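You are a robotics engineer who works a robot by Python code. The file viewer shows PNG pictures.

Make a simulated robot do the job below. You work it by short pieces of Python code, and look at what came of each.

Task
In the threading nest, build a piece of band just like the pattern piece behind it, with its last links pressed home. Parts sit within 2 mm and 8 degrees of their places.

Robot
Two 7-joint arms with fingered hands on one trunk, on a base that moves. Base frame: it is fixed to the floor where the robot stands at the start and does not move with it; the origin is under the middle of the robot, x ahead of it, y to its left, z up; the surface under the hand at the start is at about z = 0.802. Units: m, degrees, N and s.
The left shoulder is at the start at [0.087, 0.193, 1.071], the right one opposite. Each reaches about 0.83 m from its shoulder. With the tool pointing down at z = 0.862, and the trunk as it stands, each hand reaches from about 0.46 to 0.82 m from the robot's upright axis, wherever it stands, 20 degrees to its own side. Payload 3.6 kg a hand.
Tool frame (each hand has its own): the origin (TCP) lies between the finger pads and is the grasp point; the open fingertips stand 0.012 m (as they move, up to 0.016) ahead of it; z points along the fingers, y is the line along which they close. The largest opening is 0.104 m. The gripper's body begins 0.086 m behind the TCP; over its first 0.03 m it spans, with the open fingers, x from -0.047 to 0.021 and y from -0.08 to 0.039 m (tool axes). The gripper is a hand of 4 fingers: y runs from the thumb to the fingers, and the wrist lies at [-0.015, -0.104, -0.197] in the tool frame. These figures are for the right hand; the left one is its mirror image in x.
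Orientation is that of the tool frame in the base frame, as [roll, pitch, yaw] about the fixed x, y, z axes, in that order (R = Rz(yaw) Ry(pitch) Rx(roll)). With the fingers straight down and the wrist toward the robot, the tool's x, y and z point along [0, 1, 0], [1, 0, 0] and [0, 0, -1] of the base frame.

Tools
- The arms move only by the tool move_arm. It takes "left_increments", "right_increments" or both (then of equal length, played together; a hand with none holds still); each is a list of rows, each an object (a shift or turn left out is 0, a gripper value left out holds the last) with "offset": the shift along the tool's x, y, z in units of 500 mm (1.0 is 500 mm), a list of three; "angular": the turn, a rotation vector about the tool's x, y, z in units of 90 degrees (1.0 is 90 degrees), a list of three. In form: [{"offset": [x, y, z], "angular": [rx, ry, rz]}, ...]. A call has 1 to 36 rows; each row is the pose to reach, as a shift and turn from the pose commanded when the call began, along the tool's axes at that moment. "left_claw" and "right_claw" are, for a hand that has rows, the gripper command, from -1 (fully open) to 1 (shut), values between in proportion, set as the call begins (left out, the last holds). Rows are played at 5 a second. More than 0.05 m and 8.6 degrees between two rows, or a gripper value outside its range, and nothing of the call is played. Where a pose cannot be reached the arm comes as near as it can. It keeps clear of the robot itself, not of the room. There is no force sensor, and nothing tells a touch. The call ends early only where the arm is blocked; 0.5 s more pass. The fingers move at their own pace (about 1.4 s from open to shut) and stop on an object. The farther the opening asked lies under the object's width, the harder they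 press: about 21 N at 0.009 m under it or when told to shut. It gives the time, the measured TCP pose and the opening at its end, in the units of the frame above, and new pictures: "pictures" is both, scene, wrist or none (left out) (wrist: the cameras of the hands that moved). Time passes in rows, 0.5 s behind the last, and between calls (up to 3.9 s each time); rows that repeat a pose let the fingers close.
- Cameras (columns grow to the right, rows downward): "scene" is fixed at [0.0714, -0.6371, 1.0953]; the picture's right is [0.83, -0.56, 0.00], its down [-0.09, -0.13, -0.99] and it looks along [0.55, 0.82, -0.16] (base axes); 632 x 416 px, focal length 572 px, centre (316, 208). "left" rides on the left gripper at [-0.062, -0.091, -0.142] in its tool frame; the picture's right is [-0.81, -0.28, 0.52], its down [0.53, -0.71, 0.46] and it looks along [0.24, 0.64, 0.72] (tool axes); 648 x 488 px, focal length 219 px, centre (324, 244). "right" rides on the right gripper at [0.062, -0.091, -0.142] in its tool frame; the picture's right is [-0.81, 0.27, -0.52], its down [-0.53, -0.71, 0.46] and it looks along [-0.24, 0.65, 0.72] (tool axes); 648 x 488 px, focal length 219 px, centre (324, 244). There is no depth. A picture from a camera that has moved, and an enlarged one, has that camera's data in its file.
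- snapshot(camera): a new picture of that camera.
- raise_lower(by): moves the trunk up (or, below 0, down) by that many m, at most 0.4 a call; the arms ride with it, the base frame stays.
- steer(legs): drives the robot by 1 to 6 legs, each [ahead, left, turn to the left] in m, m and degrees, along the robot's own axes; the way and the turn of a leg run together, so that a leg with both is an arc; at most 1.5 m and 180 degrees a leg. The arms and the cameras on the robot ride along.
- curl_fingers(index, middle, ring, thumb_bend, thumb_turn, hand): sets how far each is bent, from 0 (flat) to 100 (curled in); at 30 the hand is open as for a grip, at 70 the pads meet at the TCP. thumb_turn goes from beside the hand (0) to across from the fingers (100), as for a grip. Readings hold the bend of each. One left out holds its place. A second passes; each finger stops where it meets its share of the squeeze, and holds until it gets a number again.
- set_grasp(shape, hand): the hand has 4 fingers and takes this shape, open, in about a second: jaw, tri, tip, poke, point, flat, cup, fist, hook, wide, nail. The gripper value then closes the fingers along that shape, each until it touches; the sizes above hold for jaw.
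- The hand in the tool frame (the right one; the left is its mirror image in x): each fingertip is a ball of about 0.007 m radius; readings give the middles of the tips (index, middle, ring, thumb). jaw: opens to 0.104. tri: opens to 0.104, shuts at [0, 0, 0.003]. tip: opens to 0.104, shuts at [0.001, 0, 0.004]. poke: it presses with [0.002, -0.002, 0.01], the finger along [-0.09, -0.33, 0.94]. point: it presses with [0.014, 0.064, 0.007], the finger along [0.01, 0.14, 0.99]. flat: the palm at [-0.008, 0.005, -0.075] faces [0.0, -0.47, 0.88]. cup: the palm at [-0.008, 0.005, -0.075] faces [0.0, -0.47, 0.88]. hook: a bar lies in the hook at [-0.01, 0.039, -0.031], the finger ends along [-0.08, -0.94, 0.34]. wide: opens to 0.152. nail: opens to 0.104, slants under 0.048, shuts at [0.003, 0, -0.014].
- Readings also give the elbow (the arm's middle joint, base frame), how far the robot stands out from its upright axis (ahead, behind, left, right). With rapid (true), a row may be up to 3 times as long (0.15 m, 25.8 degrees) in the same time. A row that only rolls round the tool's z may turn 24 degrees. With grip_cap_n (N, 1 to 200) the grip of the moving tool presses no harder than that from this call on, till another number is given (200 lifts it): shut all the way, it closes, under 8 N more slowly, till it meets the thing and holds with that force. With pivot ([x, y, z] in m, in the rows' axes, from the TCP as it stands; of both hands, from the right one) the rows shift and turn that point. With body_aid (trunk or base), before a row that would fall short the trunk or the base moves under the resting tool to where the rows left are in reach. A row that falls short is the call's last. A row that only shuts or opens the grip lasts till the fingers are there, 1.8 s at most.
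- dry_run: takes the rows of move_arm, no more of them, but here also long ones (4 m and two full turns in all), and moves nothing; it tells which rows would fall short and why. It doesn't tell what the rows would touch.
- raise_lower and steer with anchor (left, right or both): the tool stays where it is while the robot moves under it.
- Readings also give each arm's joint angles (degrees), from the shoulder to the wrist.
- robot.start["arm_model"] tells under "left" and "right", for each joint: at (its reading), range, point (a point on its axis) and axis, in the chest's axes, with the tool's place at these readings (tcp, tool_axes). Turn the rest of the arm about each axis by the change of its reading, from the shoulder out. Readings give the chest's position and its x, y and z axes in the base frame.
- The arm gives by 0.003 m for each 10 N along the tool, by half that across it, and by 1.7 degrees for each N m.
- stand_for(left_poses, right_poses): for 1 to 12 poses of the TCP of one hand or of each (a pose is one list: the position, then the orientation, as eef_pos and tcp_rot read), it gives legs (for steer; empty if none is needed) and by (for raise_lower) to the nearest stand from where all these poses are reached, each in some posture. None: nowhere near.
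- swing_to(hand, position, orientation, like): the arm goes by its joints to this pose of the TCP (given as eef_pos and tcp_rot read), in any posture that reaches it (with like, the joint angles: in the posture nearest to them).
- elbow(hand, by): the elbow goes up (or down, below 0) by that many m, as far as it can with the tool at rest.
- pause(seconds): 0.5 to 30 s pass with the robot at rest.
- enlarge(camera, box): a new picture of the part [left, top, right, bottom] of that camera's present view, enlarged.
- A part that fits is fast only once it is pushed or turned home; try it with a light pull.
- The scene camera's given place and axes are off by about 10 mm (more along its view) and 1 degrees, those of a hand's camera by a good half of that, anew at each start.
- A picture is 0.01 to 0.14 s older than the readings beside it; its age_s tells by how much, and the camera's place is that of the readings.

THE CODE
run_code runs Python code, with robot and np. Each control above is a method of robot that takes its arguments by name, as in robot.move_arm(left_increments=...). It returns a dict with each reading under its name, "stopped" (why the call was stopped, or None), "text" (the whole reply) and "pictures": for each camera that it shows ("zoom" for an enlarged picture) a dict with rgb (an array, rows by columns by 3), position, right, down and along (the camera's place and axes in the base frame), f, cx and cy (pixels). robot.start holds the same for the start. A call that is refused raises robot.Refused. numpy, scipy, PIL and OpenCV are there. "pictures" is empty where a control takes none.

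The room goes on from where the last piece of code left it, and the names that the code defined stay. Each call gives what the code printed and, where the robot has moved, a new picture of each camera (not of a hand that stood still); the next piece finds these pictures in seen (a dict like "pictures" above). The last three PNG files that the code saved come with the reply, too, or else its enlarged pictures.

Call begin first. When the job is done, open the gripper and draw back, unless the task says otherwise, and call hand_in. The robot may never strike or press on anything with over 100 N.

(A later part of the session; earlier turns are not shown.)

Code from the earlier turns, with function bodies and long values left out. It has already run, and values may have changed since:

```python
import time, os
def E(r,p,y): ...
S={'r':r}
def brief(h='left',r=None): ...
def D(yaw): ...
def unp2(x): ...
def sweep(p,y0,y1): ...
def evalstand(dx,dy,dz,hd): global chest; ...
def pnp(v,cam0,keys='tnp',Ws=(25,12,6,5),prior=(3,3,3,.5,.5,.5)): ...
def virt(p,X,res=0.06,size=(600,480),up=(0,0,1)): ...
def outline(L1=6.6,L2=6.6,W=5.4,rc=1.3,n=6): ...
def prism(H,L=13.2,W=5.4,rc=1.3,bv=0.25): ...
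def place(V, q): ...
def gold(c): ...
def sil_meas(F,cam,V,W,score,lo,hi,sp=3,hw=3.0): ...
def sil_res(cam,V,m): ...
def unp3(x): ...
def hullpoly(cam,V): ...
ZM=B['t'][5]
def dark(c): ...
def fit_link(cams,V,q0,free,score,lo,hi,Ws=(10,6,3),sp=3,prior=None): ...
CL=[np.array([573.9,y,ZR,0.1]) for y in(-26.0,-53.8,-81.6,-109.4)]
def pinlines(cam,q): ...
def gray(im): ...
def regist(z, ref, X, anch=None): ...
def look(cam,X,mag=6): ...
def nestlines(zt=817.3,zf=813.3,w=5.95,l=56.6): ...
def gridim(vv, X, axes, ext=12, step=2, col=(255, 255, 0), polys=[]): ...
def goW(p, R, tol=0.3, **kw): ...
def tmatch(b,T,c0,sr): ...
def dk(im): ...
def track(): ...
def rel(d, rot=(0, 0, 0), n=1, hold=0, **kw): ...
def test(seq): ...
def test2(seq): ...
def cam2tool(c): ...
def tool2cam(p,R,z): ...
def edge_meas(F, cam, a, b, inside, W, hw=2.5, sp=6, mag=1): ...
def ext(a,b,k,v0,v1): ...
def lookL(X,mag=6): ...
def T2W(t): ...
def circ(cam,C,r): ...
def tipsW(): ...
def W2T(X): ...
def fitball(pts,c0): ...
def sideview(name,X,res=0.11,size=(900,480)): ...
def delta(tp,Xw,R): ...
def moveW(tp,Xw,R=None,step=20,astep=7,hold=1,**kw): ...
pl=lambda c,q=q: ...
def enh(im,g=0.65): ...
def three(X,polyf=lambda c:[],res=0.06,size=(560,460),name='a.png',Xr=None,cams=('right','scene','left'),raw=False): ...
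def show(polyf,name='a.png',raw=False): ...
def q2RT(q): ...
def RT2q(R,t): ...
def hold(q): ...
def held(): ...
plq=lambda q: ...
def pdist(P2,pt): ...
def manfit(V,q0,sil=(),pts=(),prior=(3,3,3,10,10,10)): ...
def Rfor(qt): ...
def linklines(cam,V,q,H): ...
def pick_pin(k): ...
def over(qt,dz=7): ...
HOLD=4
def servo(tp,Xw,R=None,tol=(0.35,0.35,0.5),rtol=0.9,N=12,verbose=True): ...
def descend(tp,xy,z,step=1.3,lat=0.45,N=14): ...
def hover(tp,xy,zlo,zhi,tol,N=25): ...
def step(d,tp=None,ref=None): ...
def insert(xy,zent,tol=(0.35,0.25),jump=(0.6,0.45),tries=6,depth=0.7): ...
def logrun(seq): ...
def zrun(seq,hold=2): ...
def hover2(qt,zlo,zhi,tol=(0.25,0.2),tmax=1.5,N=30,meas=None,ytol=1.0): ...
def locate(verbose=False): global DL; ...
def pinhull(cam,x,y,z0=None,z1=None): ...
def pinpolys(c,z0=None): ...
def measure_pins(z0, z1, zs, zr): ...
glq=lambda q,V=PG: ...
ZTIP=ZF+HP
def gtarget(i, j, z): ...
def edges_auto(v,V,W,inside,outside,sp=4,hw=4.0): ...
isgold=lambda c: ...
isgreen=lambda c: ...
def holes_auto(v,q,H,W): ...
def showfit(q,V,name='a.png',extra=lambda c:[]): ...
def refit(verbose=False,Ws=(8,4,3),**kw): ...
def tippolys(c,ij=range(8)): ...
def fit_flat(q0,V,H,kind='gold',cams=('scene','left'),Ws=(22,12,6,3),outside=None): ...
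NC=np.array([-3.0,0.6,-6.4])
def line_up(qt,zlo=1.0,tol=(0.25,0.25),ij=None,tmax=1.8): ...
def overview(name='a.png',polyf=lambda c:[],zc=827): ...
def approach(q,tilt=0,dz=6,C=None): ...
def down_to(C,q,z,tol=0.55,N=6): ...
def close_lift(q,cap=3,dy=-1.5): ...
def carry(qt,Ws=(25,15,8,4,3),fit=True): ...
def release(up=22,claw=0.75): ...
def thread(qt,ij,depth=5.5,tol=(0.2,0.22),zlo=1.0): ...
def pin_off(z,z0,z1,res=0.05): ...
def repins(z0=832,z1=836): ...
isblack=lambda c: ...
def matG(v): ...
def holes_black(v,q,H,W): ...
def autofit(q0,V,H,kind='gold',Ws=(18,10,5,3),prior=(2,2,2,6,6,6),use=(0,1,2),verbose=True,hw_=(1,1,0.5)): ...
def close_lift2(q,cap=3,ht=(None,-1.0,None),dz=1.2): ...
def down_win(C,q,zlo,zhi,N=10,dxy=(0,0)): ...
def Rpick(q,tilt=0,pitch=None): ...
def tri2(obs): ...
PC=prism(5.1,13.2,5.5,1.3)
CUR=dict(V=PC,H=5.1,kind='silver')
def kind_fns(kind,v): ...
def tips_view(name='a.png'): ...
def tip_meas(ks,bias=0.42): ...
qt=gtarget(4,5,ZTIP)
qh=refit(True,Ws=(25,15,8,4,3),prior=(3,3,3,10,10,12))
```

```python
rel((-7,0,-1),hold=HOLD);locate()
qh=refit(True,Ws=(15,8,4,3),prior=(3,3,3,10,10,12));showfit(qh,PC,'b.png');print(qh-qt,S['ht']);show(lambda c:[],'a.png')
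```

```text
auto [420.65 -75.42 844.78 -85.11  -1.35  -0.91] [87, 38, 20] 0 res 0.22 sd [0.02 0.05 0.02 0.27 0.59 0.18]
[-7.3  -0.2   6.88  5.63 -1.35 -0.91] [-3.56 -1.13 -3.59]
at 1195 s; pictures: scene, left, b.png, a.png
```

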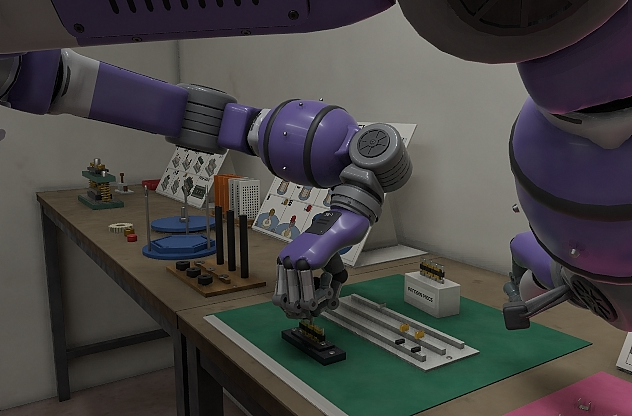

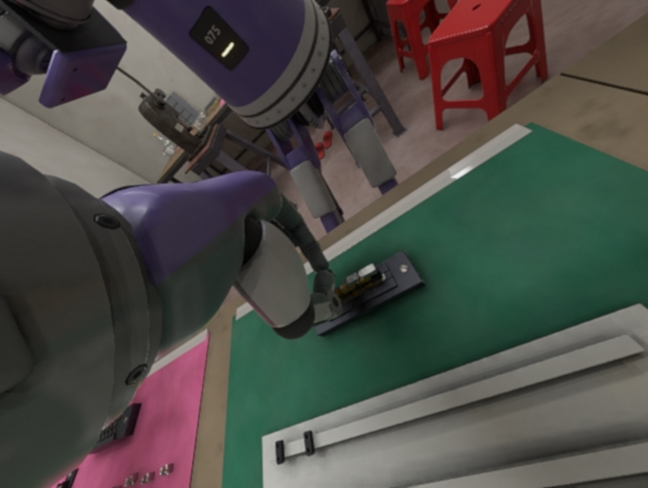

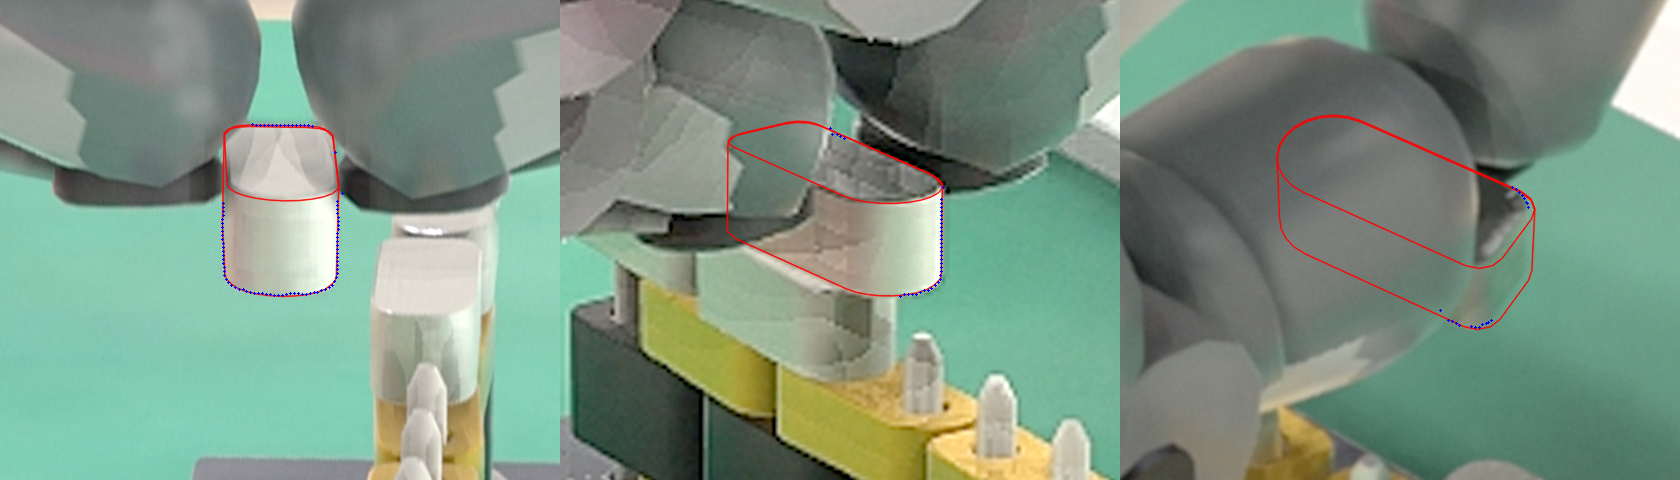

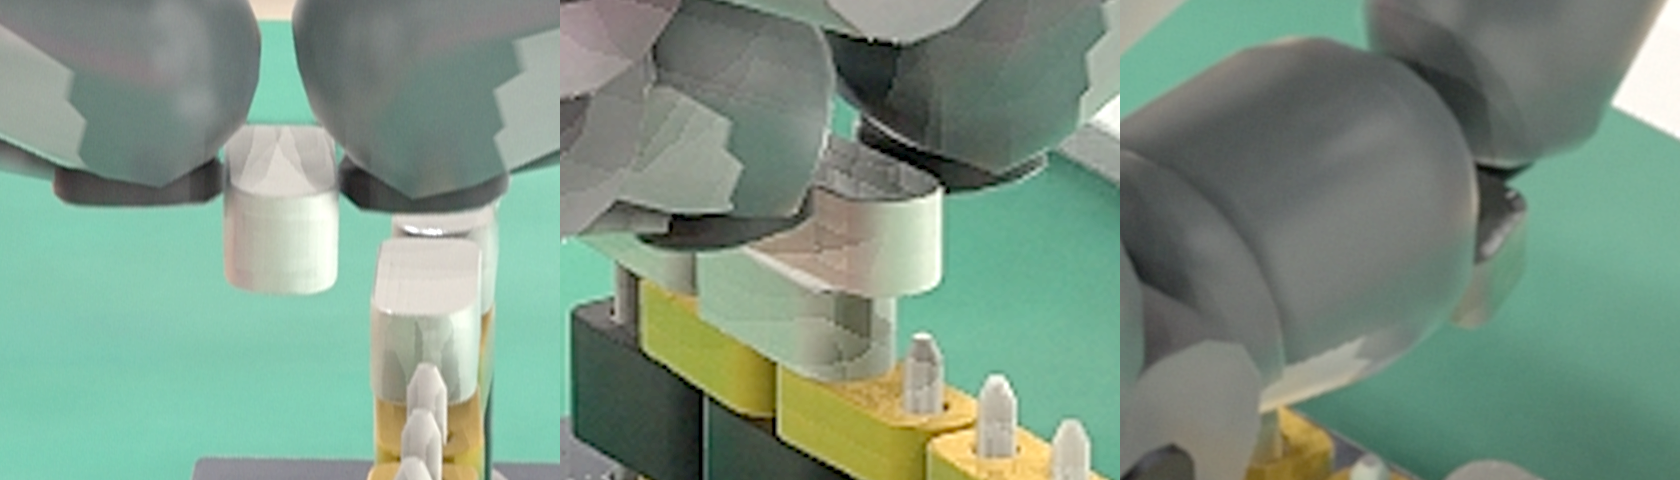

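```python
def line_up2(qt,zlo=1.6,tol=(0.18,0.2),ij=None,tmax=1.8,prior=(0.6,0.6,0.6,0.8,4,3)):
    moveW(S['ht'],qt[:3]+[0,0,6],Rfor(qt),hold=HOLD);refit(True,prior=prior)
    servo(S['ht'],qt[:3]+[0,0,4],Rfor(qt),tol=(0.8,0.8,0.7),rtol=0.9);qh=refit(True,prior=prior)
    for k in range(3):
        if np.abs(qh[3:]-qt[3:]).max()>4:print('turned in the grip');break
        hover2(qt,qt[2]+zlo,qt[2]+zlo+1.1,tol=tol,tmax=tmax)
        qh=refit(True,prior=prior);print('  off',np.round(qh-qt,2))
        if np.all(np.abs(qh[:2]-qt[:2])<np.array(tol)+0.08) and np.abs(qh[3:]-qt[3:]).max()<2.2:break
    showfit(qh,CUR['V'],'b.png',extra=lambda c:tippolys(c,ij or range(8)));show(lambda c:[],'a.png')
moveW(S['ht'],qt[:3]+[-7,0,8],Rfor(qt),hold=HOLD)
qh=refit(True,Ws=(15,8,4,3),prior=(3,3,3,10,10,12));print(qh-qt,S['ht'])
line_up2(qt,zlo=1.8,ij=(4,5));print(S['fitsd'],held()-qt,S['ht'])
```

```text
auto [419.29 -73.67 846.53 -98.27 -27.85  -0.37] [65, 26, 26] 0 res 0.19 sd [0.03 0.06 0.03 0.27 0.56 0.29]
[ -8.67   1.55   8.63  -7.54 -27.85  -0.37] [-3.5  -0.59 -4.04]
auto [428.51 -77.53 844.27 -90.39   0.39  -7.06] [14, 9, 0] 0 res 0.35 sd [0.09 0.21 0.11 0.72 1.91 0.67]
servo 2 err [-0.57  0.06  0.09] rot [0.35 0.16 0.28]
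auto [427.81 -75.9  842.43 -90.27   4.94  -0.72] [3, 19, 0] 0 res 0.37 sd [0.2  0.23 0.17 0.78 2.53 2.16]
turned in the grip
[0.2  0.23 0.17 0.78 2.53 2.16] [-0.15 -0.69  4.53  0.47  4.94 -0.72] [-2.09 -1.24 -4.29]
at 1200 s; pictures: scene, left, b.png, a.png
```

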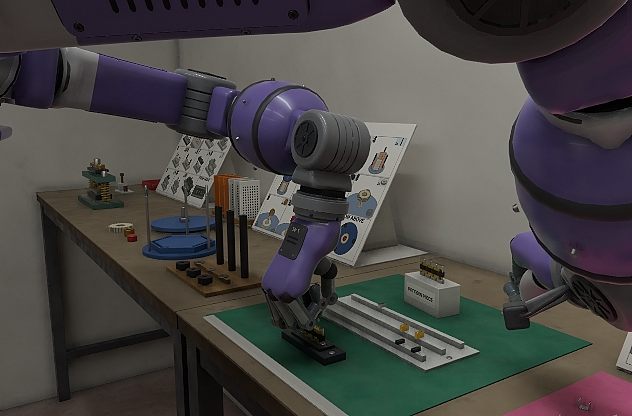

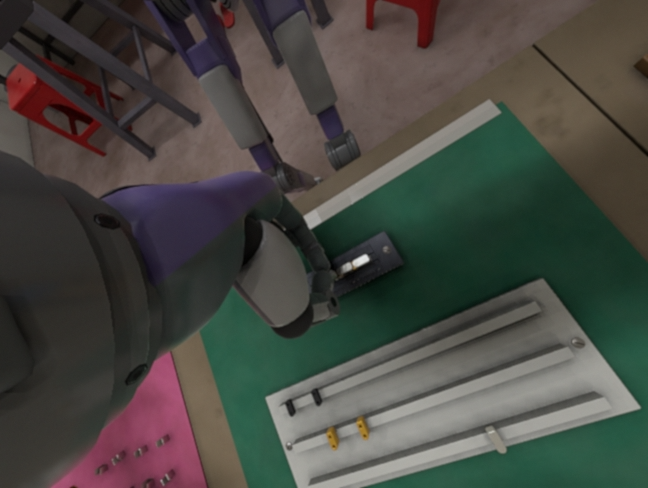

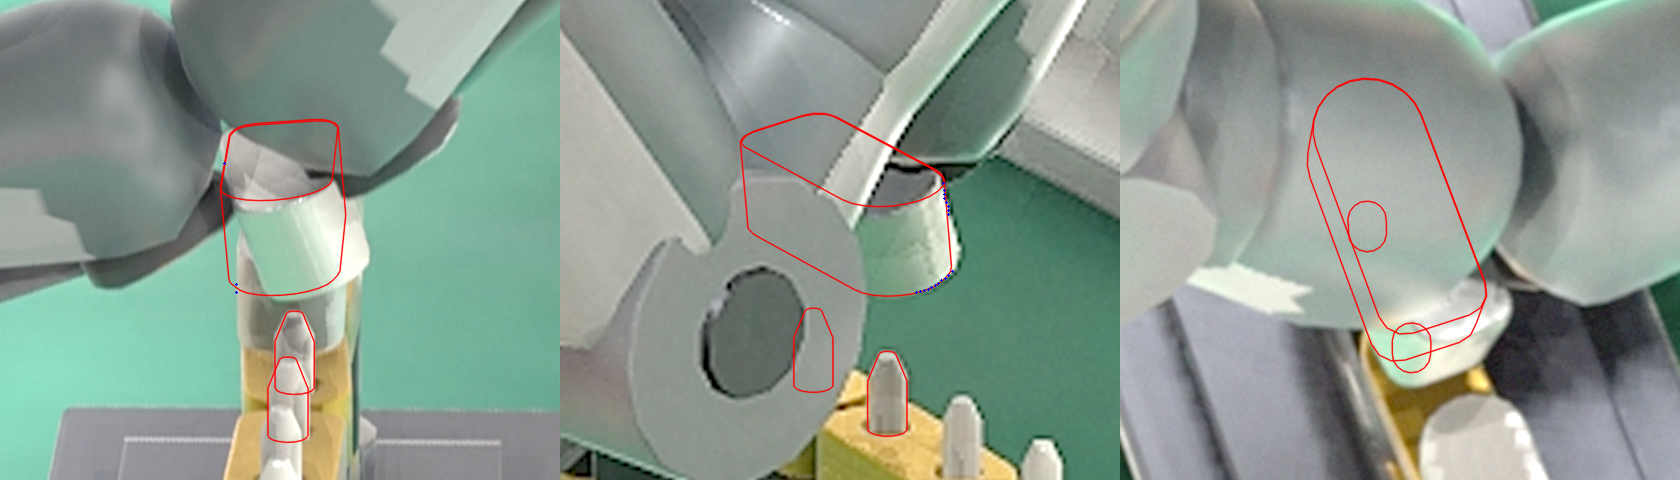

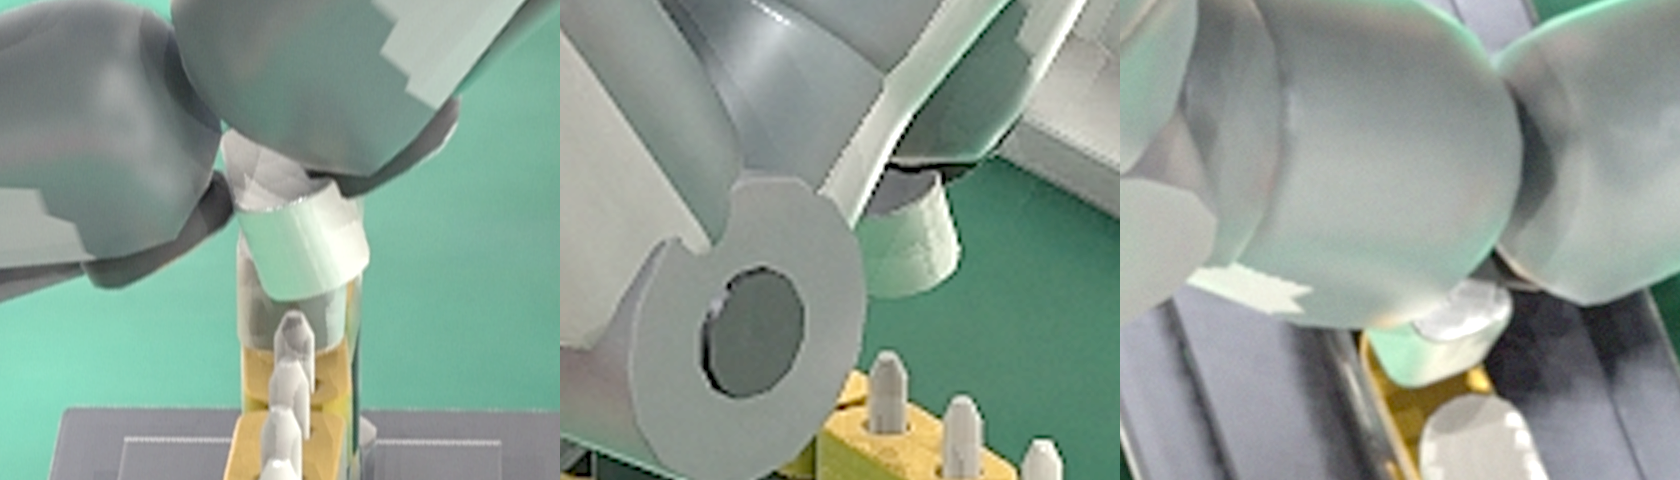

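```python
rel((0,0,18),n=3,hold=1);locate();brief()
ht=np.array([-3.3,-1.1,-3.6]);S['ht']=ht
Rn=S['Rw'].copy()
moveW(ht,[452,18,860],Rn,hold=1,step=12)
moveW(ht,[452,18,832],Rn,hold=1,step=10)
moveW(ht,[452,18,812],D(-88),hold=HOLD,step=3,astep=4)
S['hR']=D(-88).T@q2RT(np.array([0,0,0,-91,0,0.]))[0]
q0=held();three(q0[:3]+[0,0,1],lambda c:glq(q0,PC)(c),res=0.06,size=(560,420),raw=True);brief()
```

```text
left t 1201.3 pos [0.4265, -0.0781, 0.8553] rot [-153.2, 2.3, -87.3] w 0.0 tips [-0.0031, 0.004, -0.0148] [-0.0024, -0.01, -0.0146] stop None
left t 1207.0 pos [0.4501, 0.0131, 0.8061] rot [-179.7, -0.1, -88.0] w 0.0 tips [-0.0031, 0.004, -0.0148] [-0.0021, -0.0087, -0.0151] stop None
at 1207 s; pictures: scene, left, a.png
```

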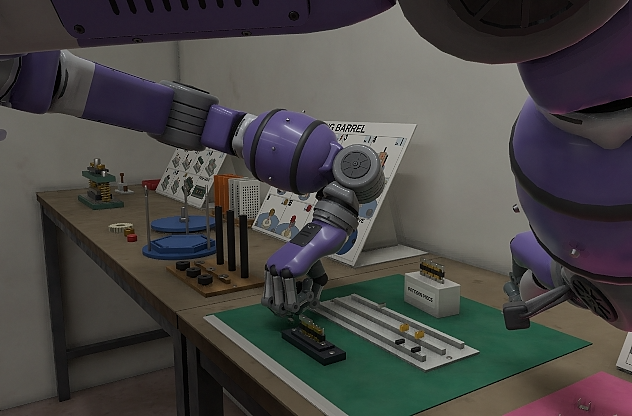

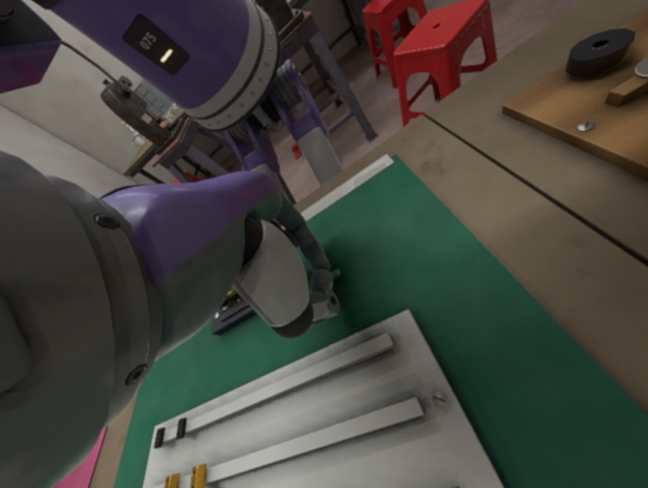

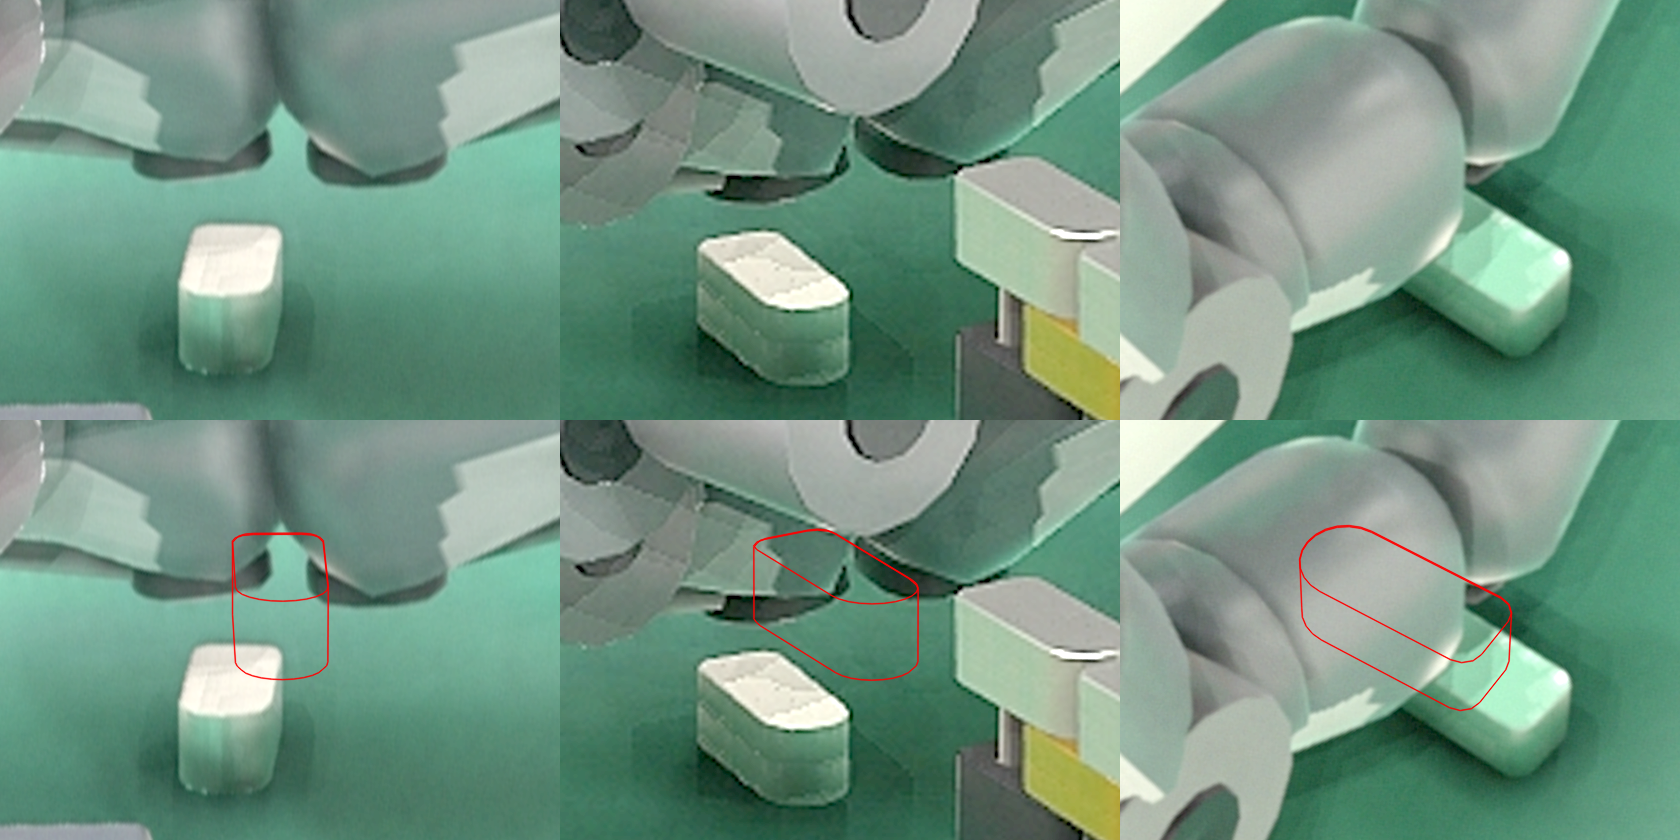

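```python
rel((0,0,3),claw=0.75,hold=8);locate()
q0=np.array([448.7,20,ZM,-96,0,0]);three(q0[:3]+[0,0,2],res=0.05,size=(560,480),name=None)
show(lambda c:glq(q0,PC)(c),'a.png',raw=True)
```

```text
at 1209 s; pictures: scene, left, a.png
```

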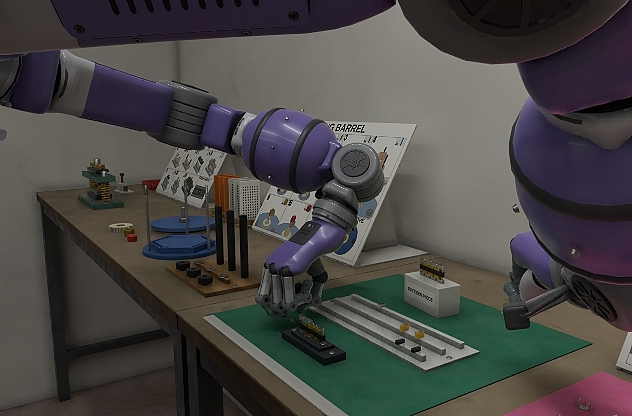

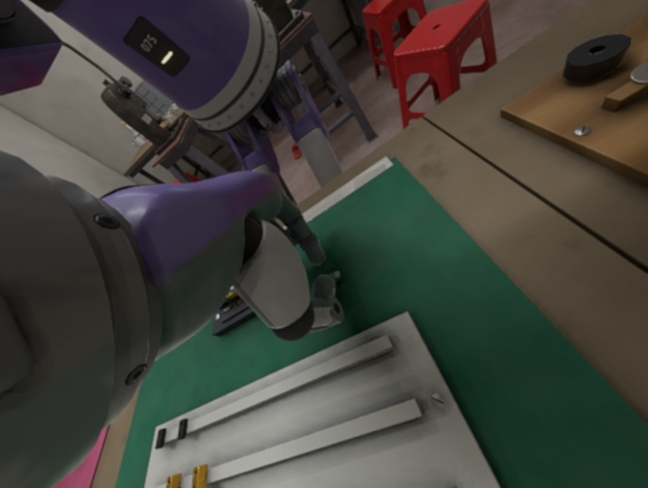

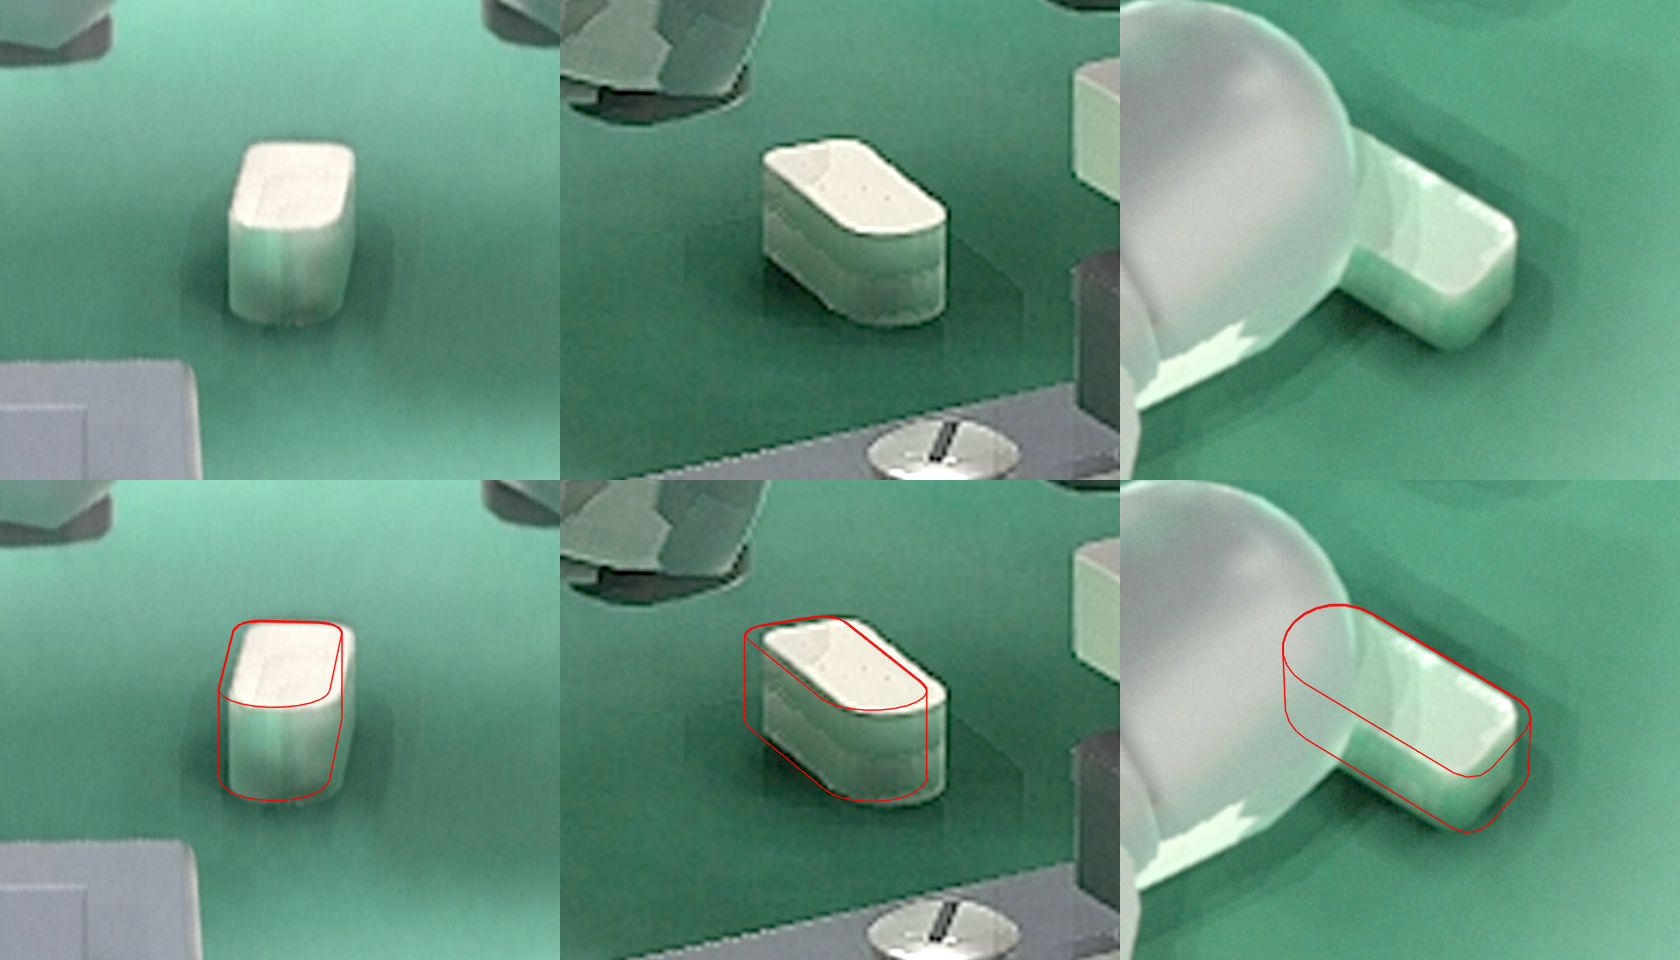

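```python
q=np.array([449.25,19.2,803.7,-96,0,0])
moveW(NC,[q[0],q[1],q[2]+8],Rpick(q,0,3),hold=HOLD)
down_win(NC,q,q[2]+0.1,q[2]+1.1,dxy=(0,1.0))
three(q[:3]+[0,0,3],lambda c:glq(q,PC)(c),res=0.06,size=(560,400),name='c.png')
close_lift2(q,cap=2.5,dz=1.5,ht=(None,-1.3,None));rel((0,0,10),hold=0);locate()
S['hR']=S['hR']@E(0,-3,0)
qt=gtarget(4,5,ZTIP);qs=qt+[-7,0,0,0,0,0];carry(qs,Ws=(30,20,10,6,4,3))
```

```text
down 3 [ 0.14  0.48 -0.48] 0.59
left t 1216.3 pos [0.446, 0.0165, 0.7971] rot [-179.8, -3.2, -94.3] w 0.0003 tips [-0.0042, 0.0059, -0.0128] [-0.0023, -0.0114, -0.0154] stop None
left t 1218.4 pos [0.4464, 0.0169, 0.8457] rot [-179.8, -3.2, -94.3] w 0.0 tips [-0.0042, 0.0059, -0.0128] [-0.0023, -0.0114, -0.0154] stop None
auto [420.6  -75.7  846.31 -94.02   2.05  -5.56] [65, 24, 13] 0 res 0.24 sd [0.05 0.05 0.03 0.46 0.91 0.22]
[-2.16 -1.15 -4.37]
at 1222 s; pictures: scene, left, c.png, b.png
```

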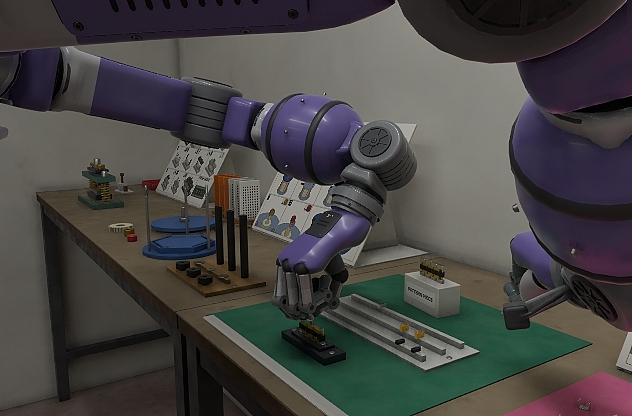

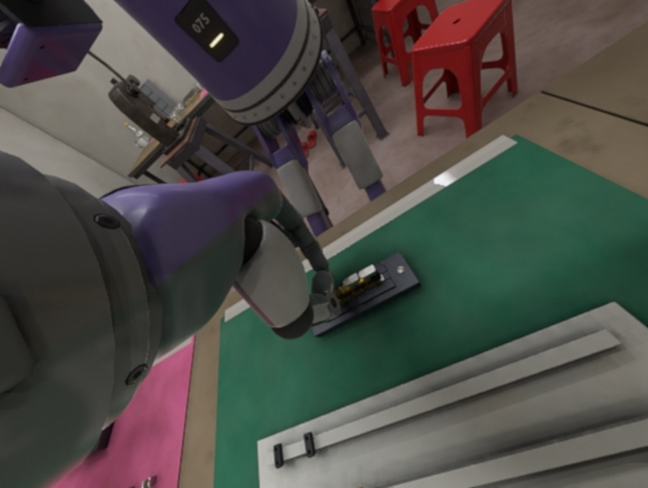

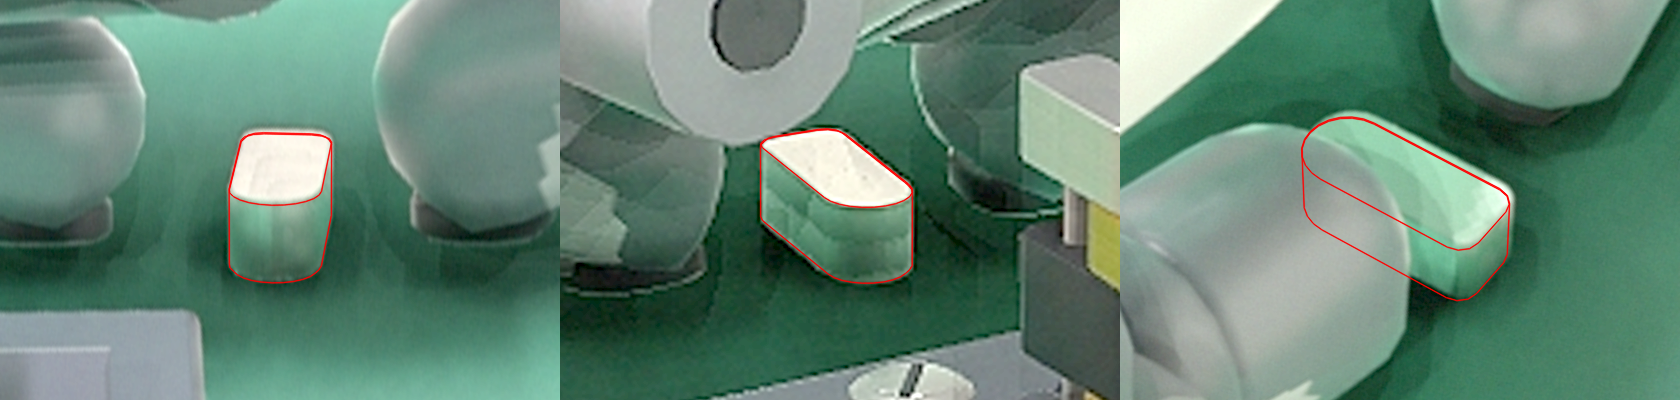

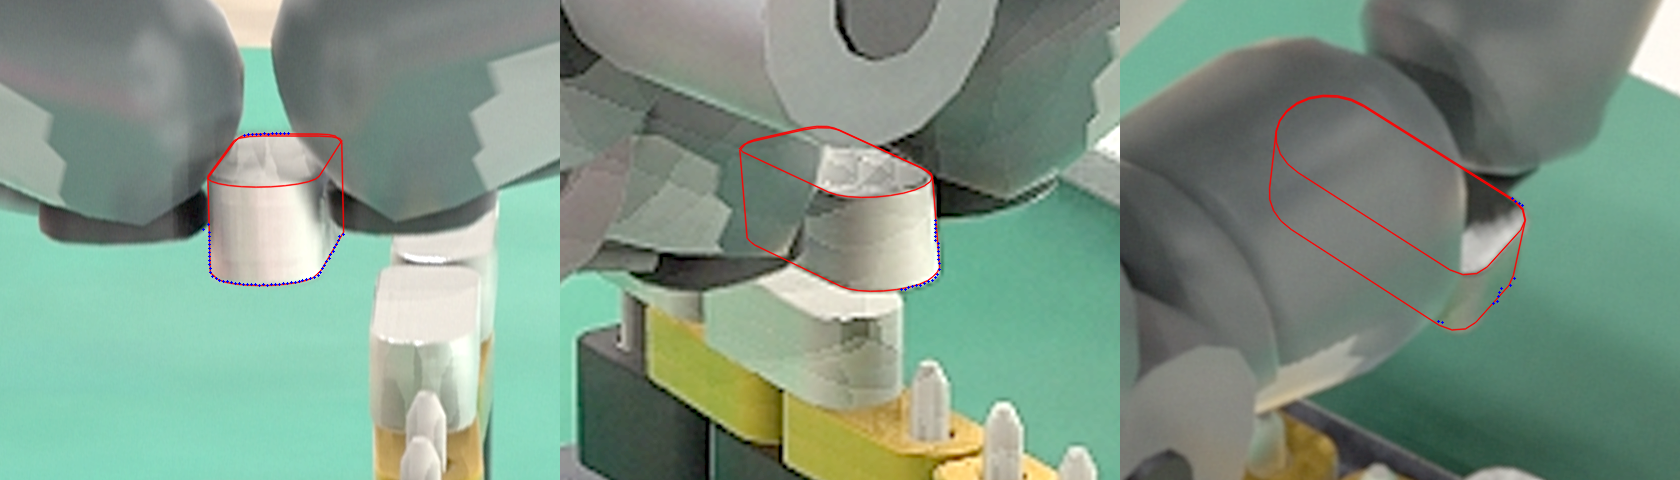

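```python
qt=gtarget(4,5,ZTIP);qt[5]=-1.5
line_up2(qt,zlo=1.8,ij=(4,5),prior=(0.6,0.6,0.6,1.2,6,3));print(S['fitsd'],held()-qt,S['ht'])
```

```text
auto [427.56 -75.68 843.96 -90.52   0.35  -1.79] [27, 54, 4] 0 res 0.14 sd [0.07 0.06 0.03 0.8  1.06 0.21]
servo 3 err [0.11 0.49 0.03] rot [-0.3  -0.33  0.22]
auto [428.07 -74.66 841.93 -90.34   0.4   -2.17] [13, 53, 2] 0 res 0.12 sd [0.07 0.07 0.07 0.96 1.21 0.72]
hover 9 err [0.07 0.11 0.14] tilt [-0.18 -0.14  0.42]
auto [428.08 -75.2  839.83 -90.5    0.14  -2.03] [15, 44, 0] 0 res 0.12 sd [0.08 0.07 0.12 1.15 1.2  1.29]
  off [ 0.12  0.02  1.93  0.24  0.14 -0.53]
[0.08 0.07 0.12 1.15 1.2  1.29] [ 0.12  0.02  1.93  0.24  0.14 -0.53] [-1.89 -1.22 -4.37]
at 1236 s; pictures: scene, left, b.png, a.png
```

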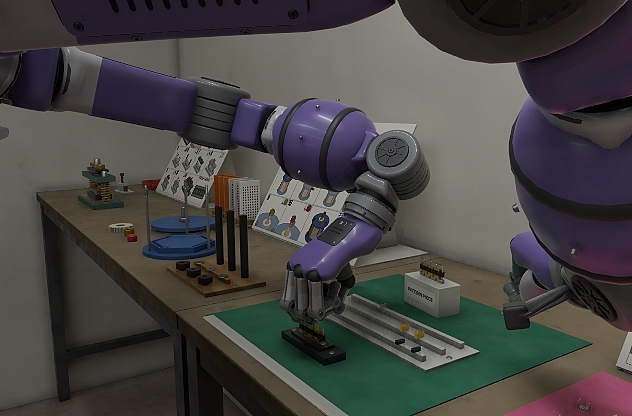

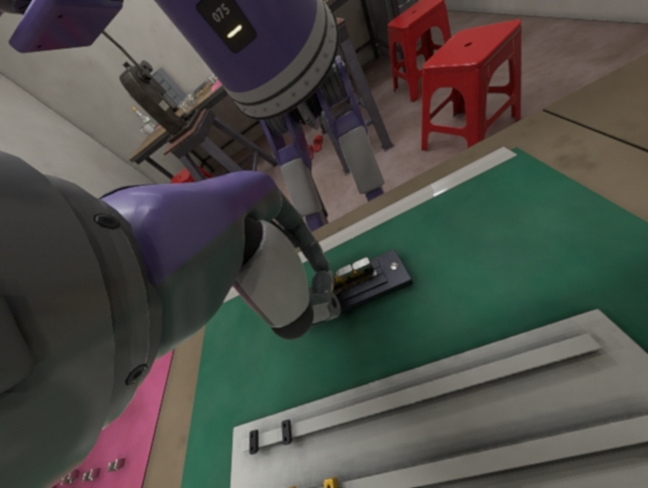

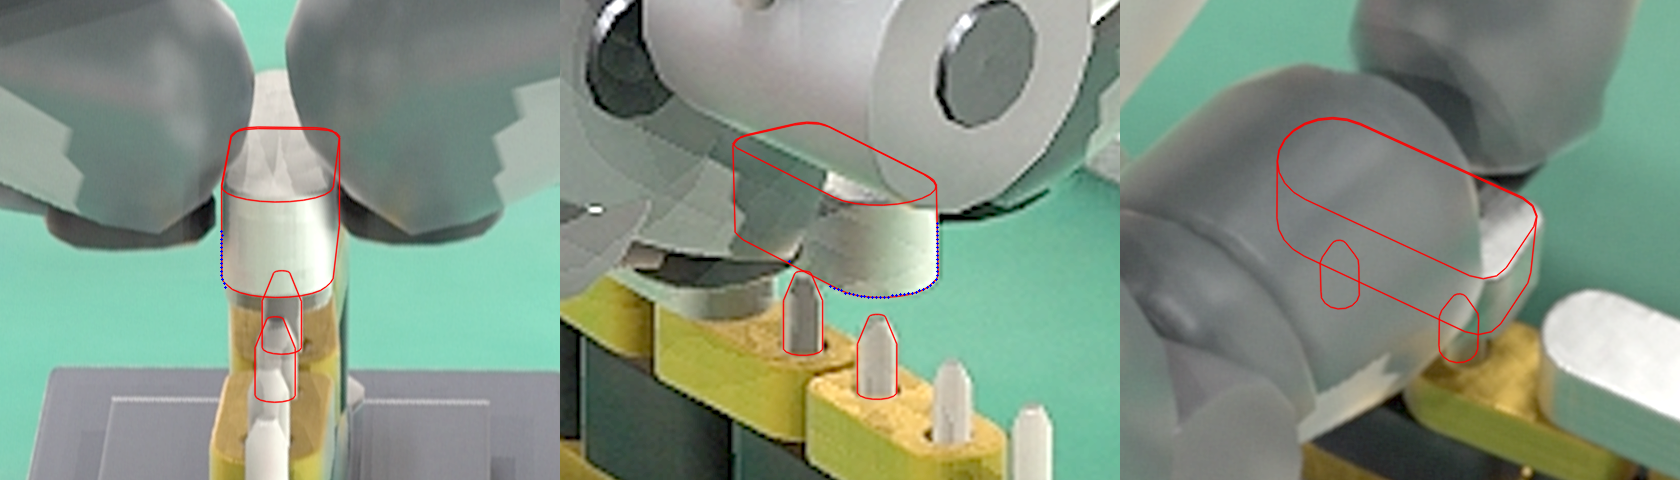

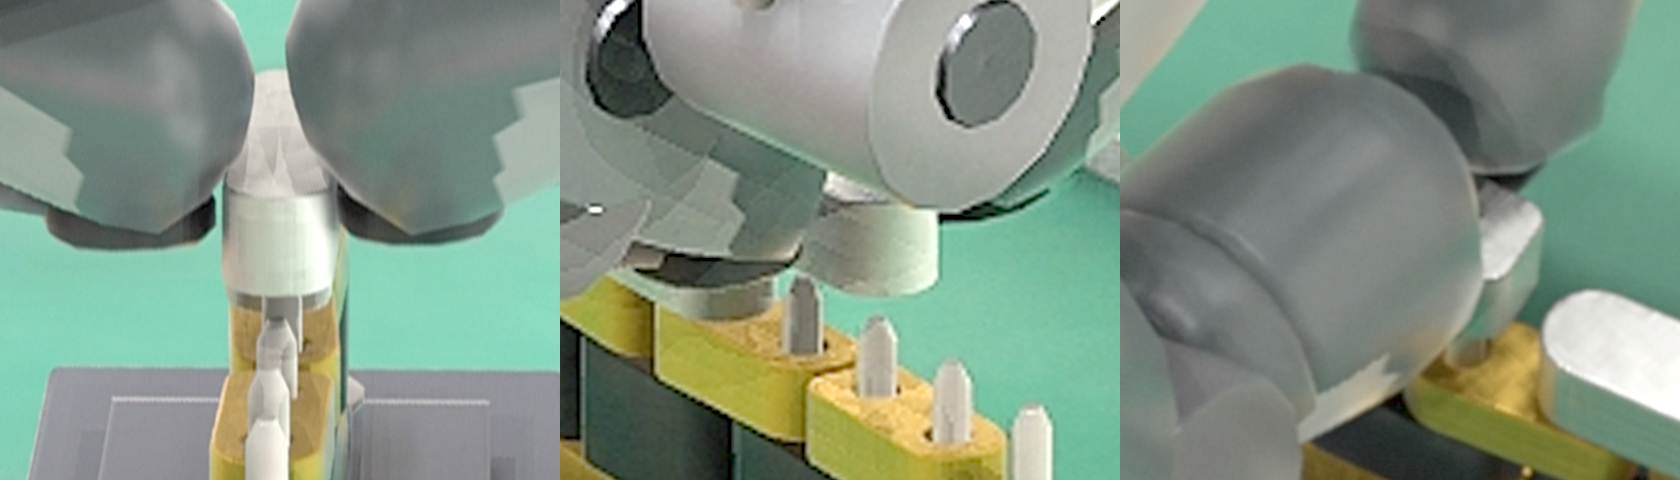

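```python
step((0,0,-5.0));brief()
q0=held();three(q0[:3]+[0,0,2],lambda c:glq(q0,CUR['V'])(c),res=0.05,size=(560,420),raw=True)
```

```text
[ 0.  0. -5.] -> [-0.52 -0.84 -3.12]
left t 1237.5 pos [0.4233, -0.0774, 0.8297] rot [178.7, 4.7, -86.1] w 0.0 tips [-0.0042, 0.0059, -0.0128] [-0.0023, -0.0114, -0.0154] stop None
at 1238 s; pictures: scene, left, a.png
```

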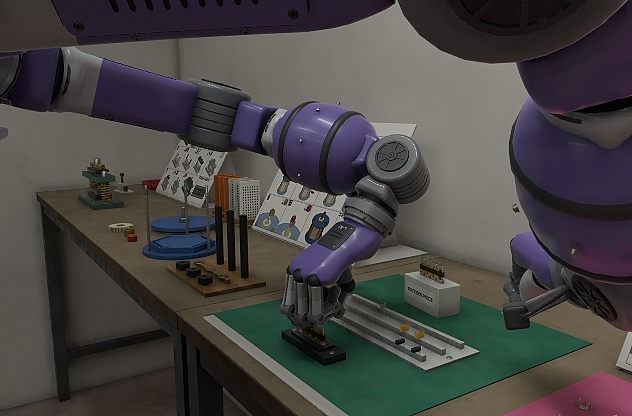

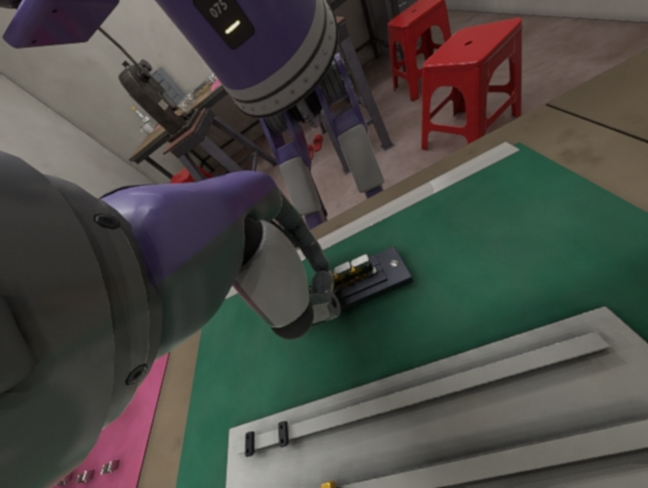

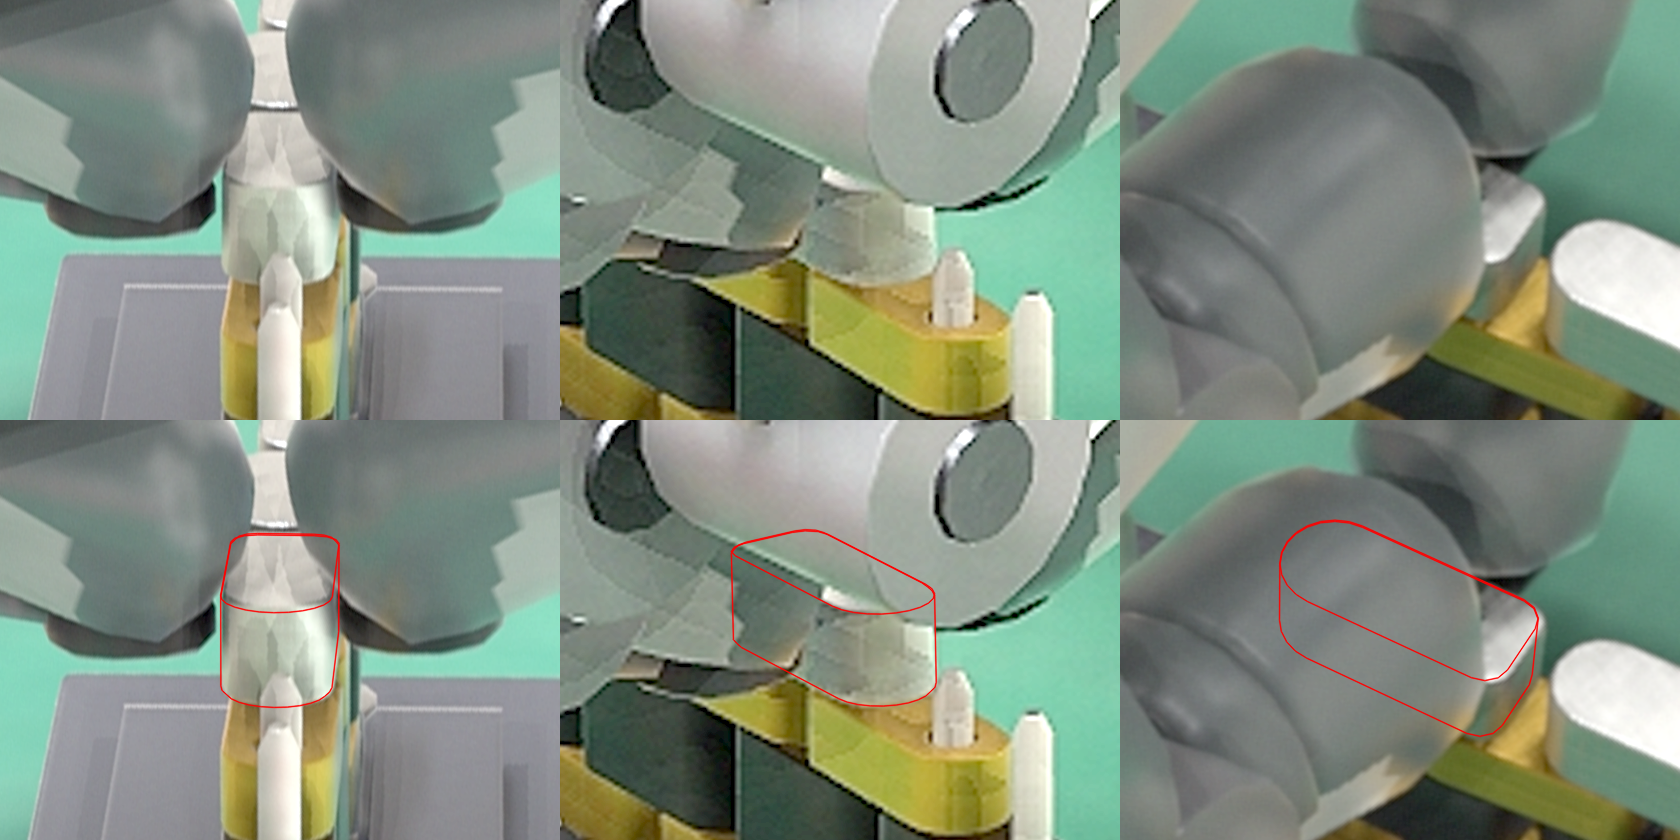

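```python
release()
tm=tip_meas(range(6,8))
q=np.r_[CL[0][:4],0,0]
moveW(NC,[560,-30,880],Rpick(q,0),hold=1)
Rg=approach(q,tilt=0,dz=8)
down_win(NC,q,q[2]+0.1,q[2]+1.1,dxy=(0,0.7))
three(q[:3]+[5,5,8],lambda c:glq(q,PC)(c),cams=('scene','right','left'),raw=False,res=0.1,size=(600,400),name='b.png')
```

```text
{6: [427.6, -85.82], 7: [427.79, -92.81]}
servo 3 err [ 0.16 -0.28 -0.18] rot [-0.23 -0.15  0.02]
down 6 [ 0.2   0.98 -0.68] 0.8
at 1258 s; pictures: scene, left, c.png, b.png
```

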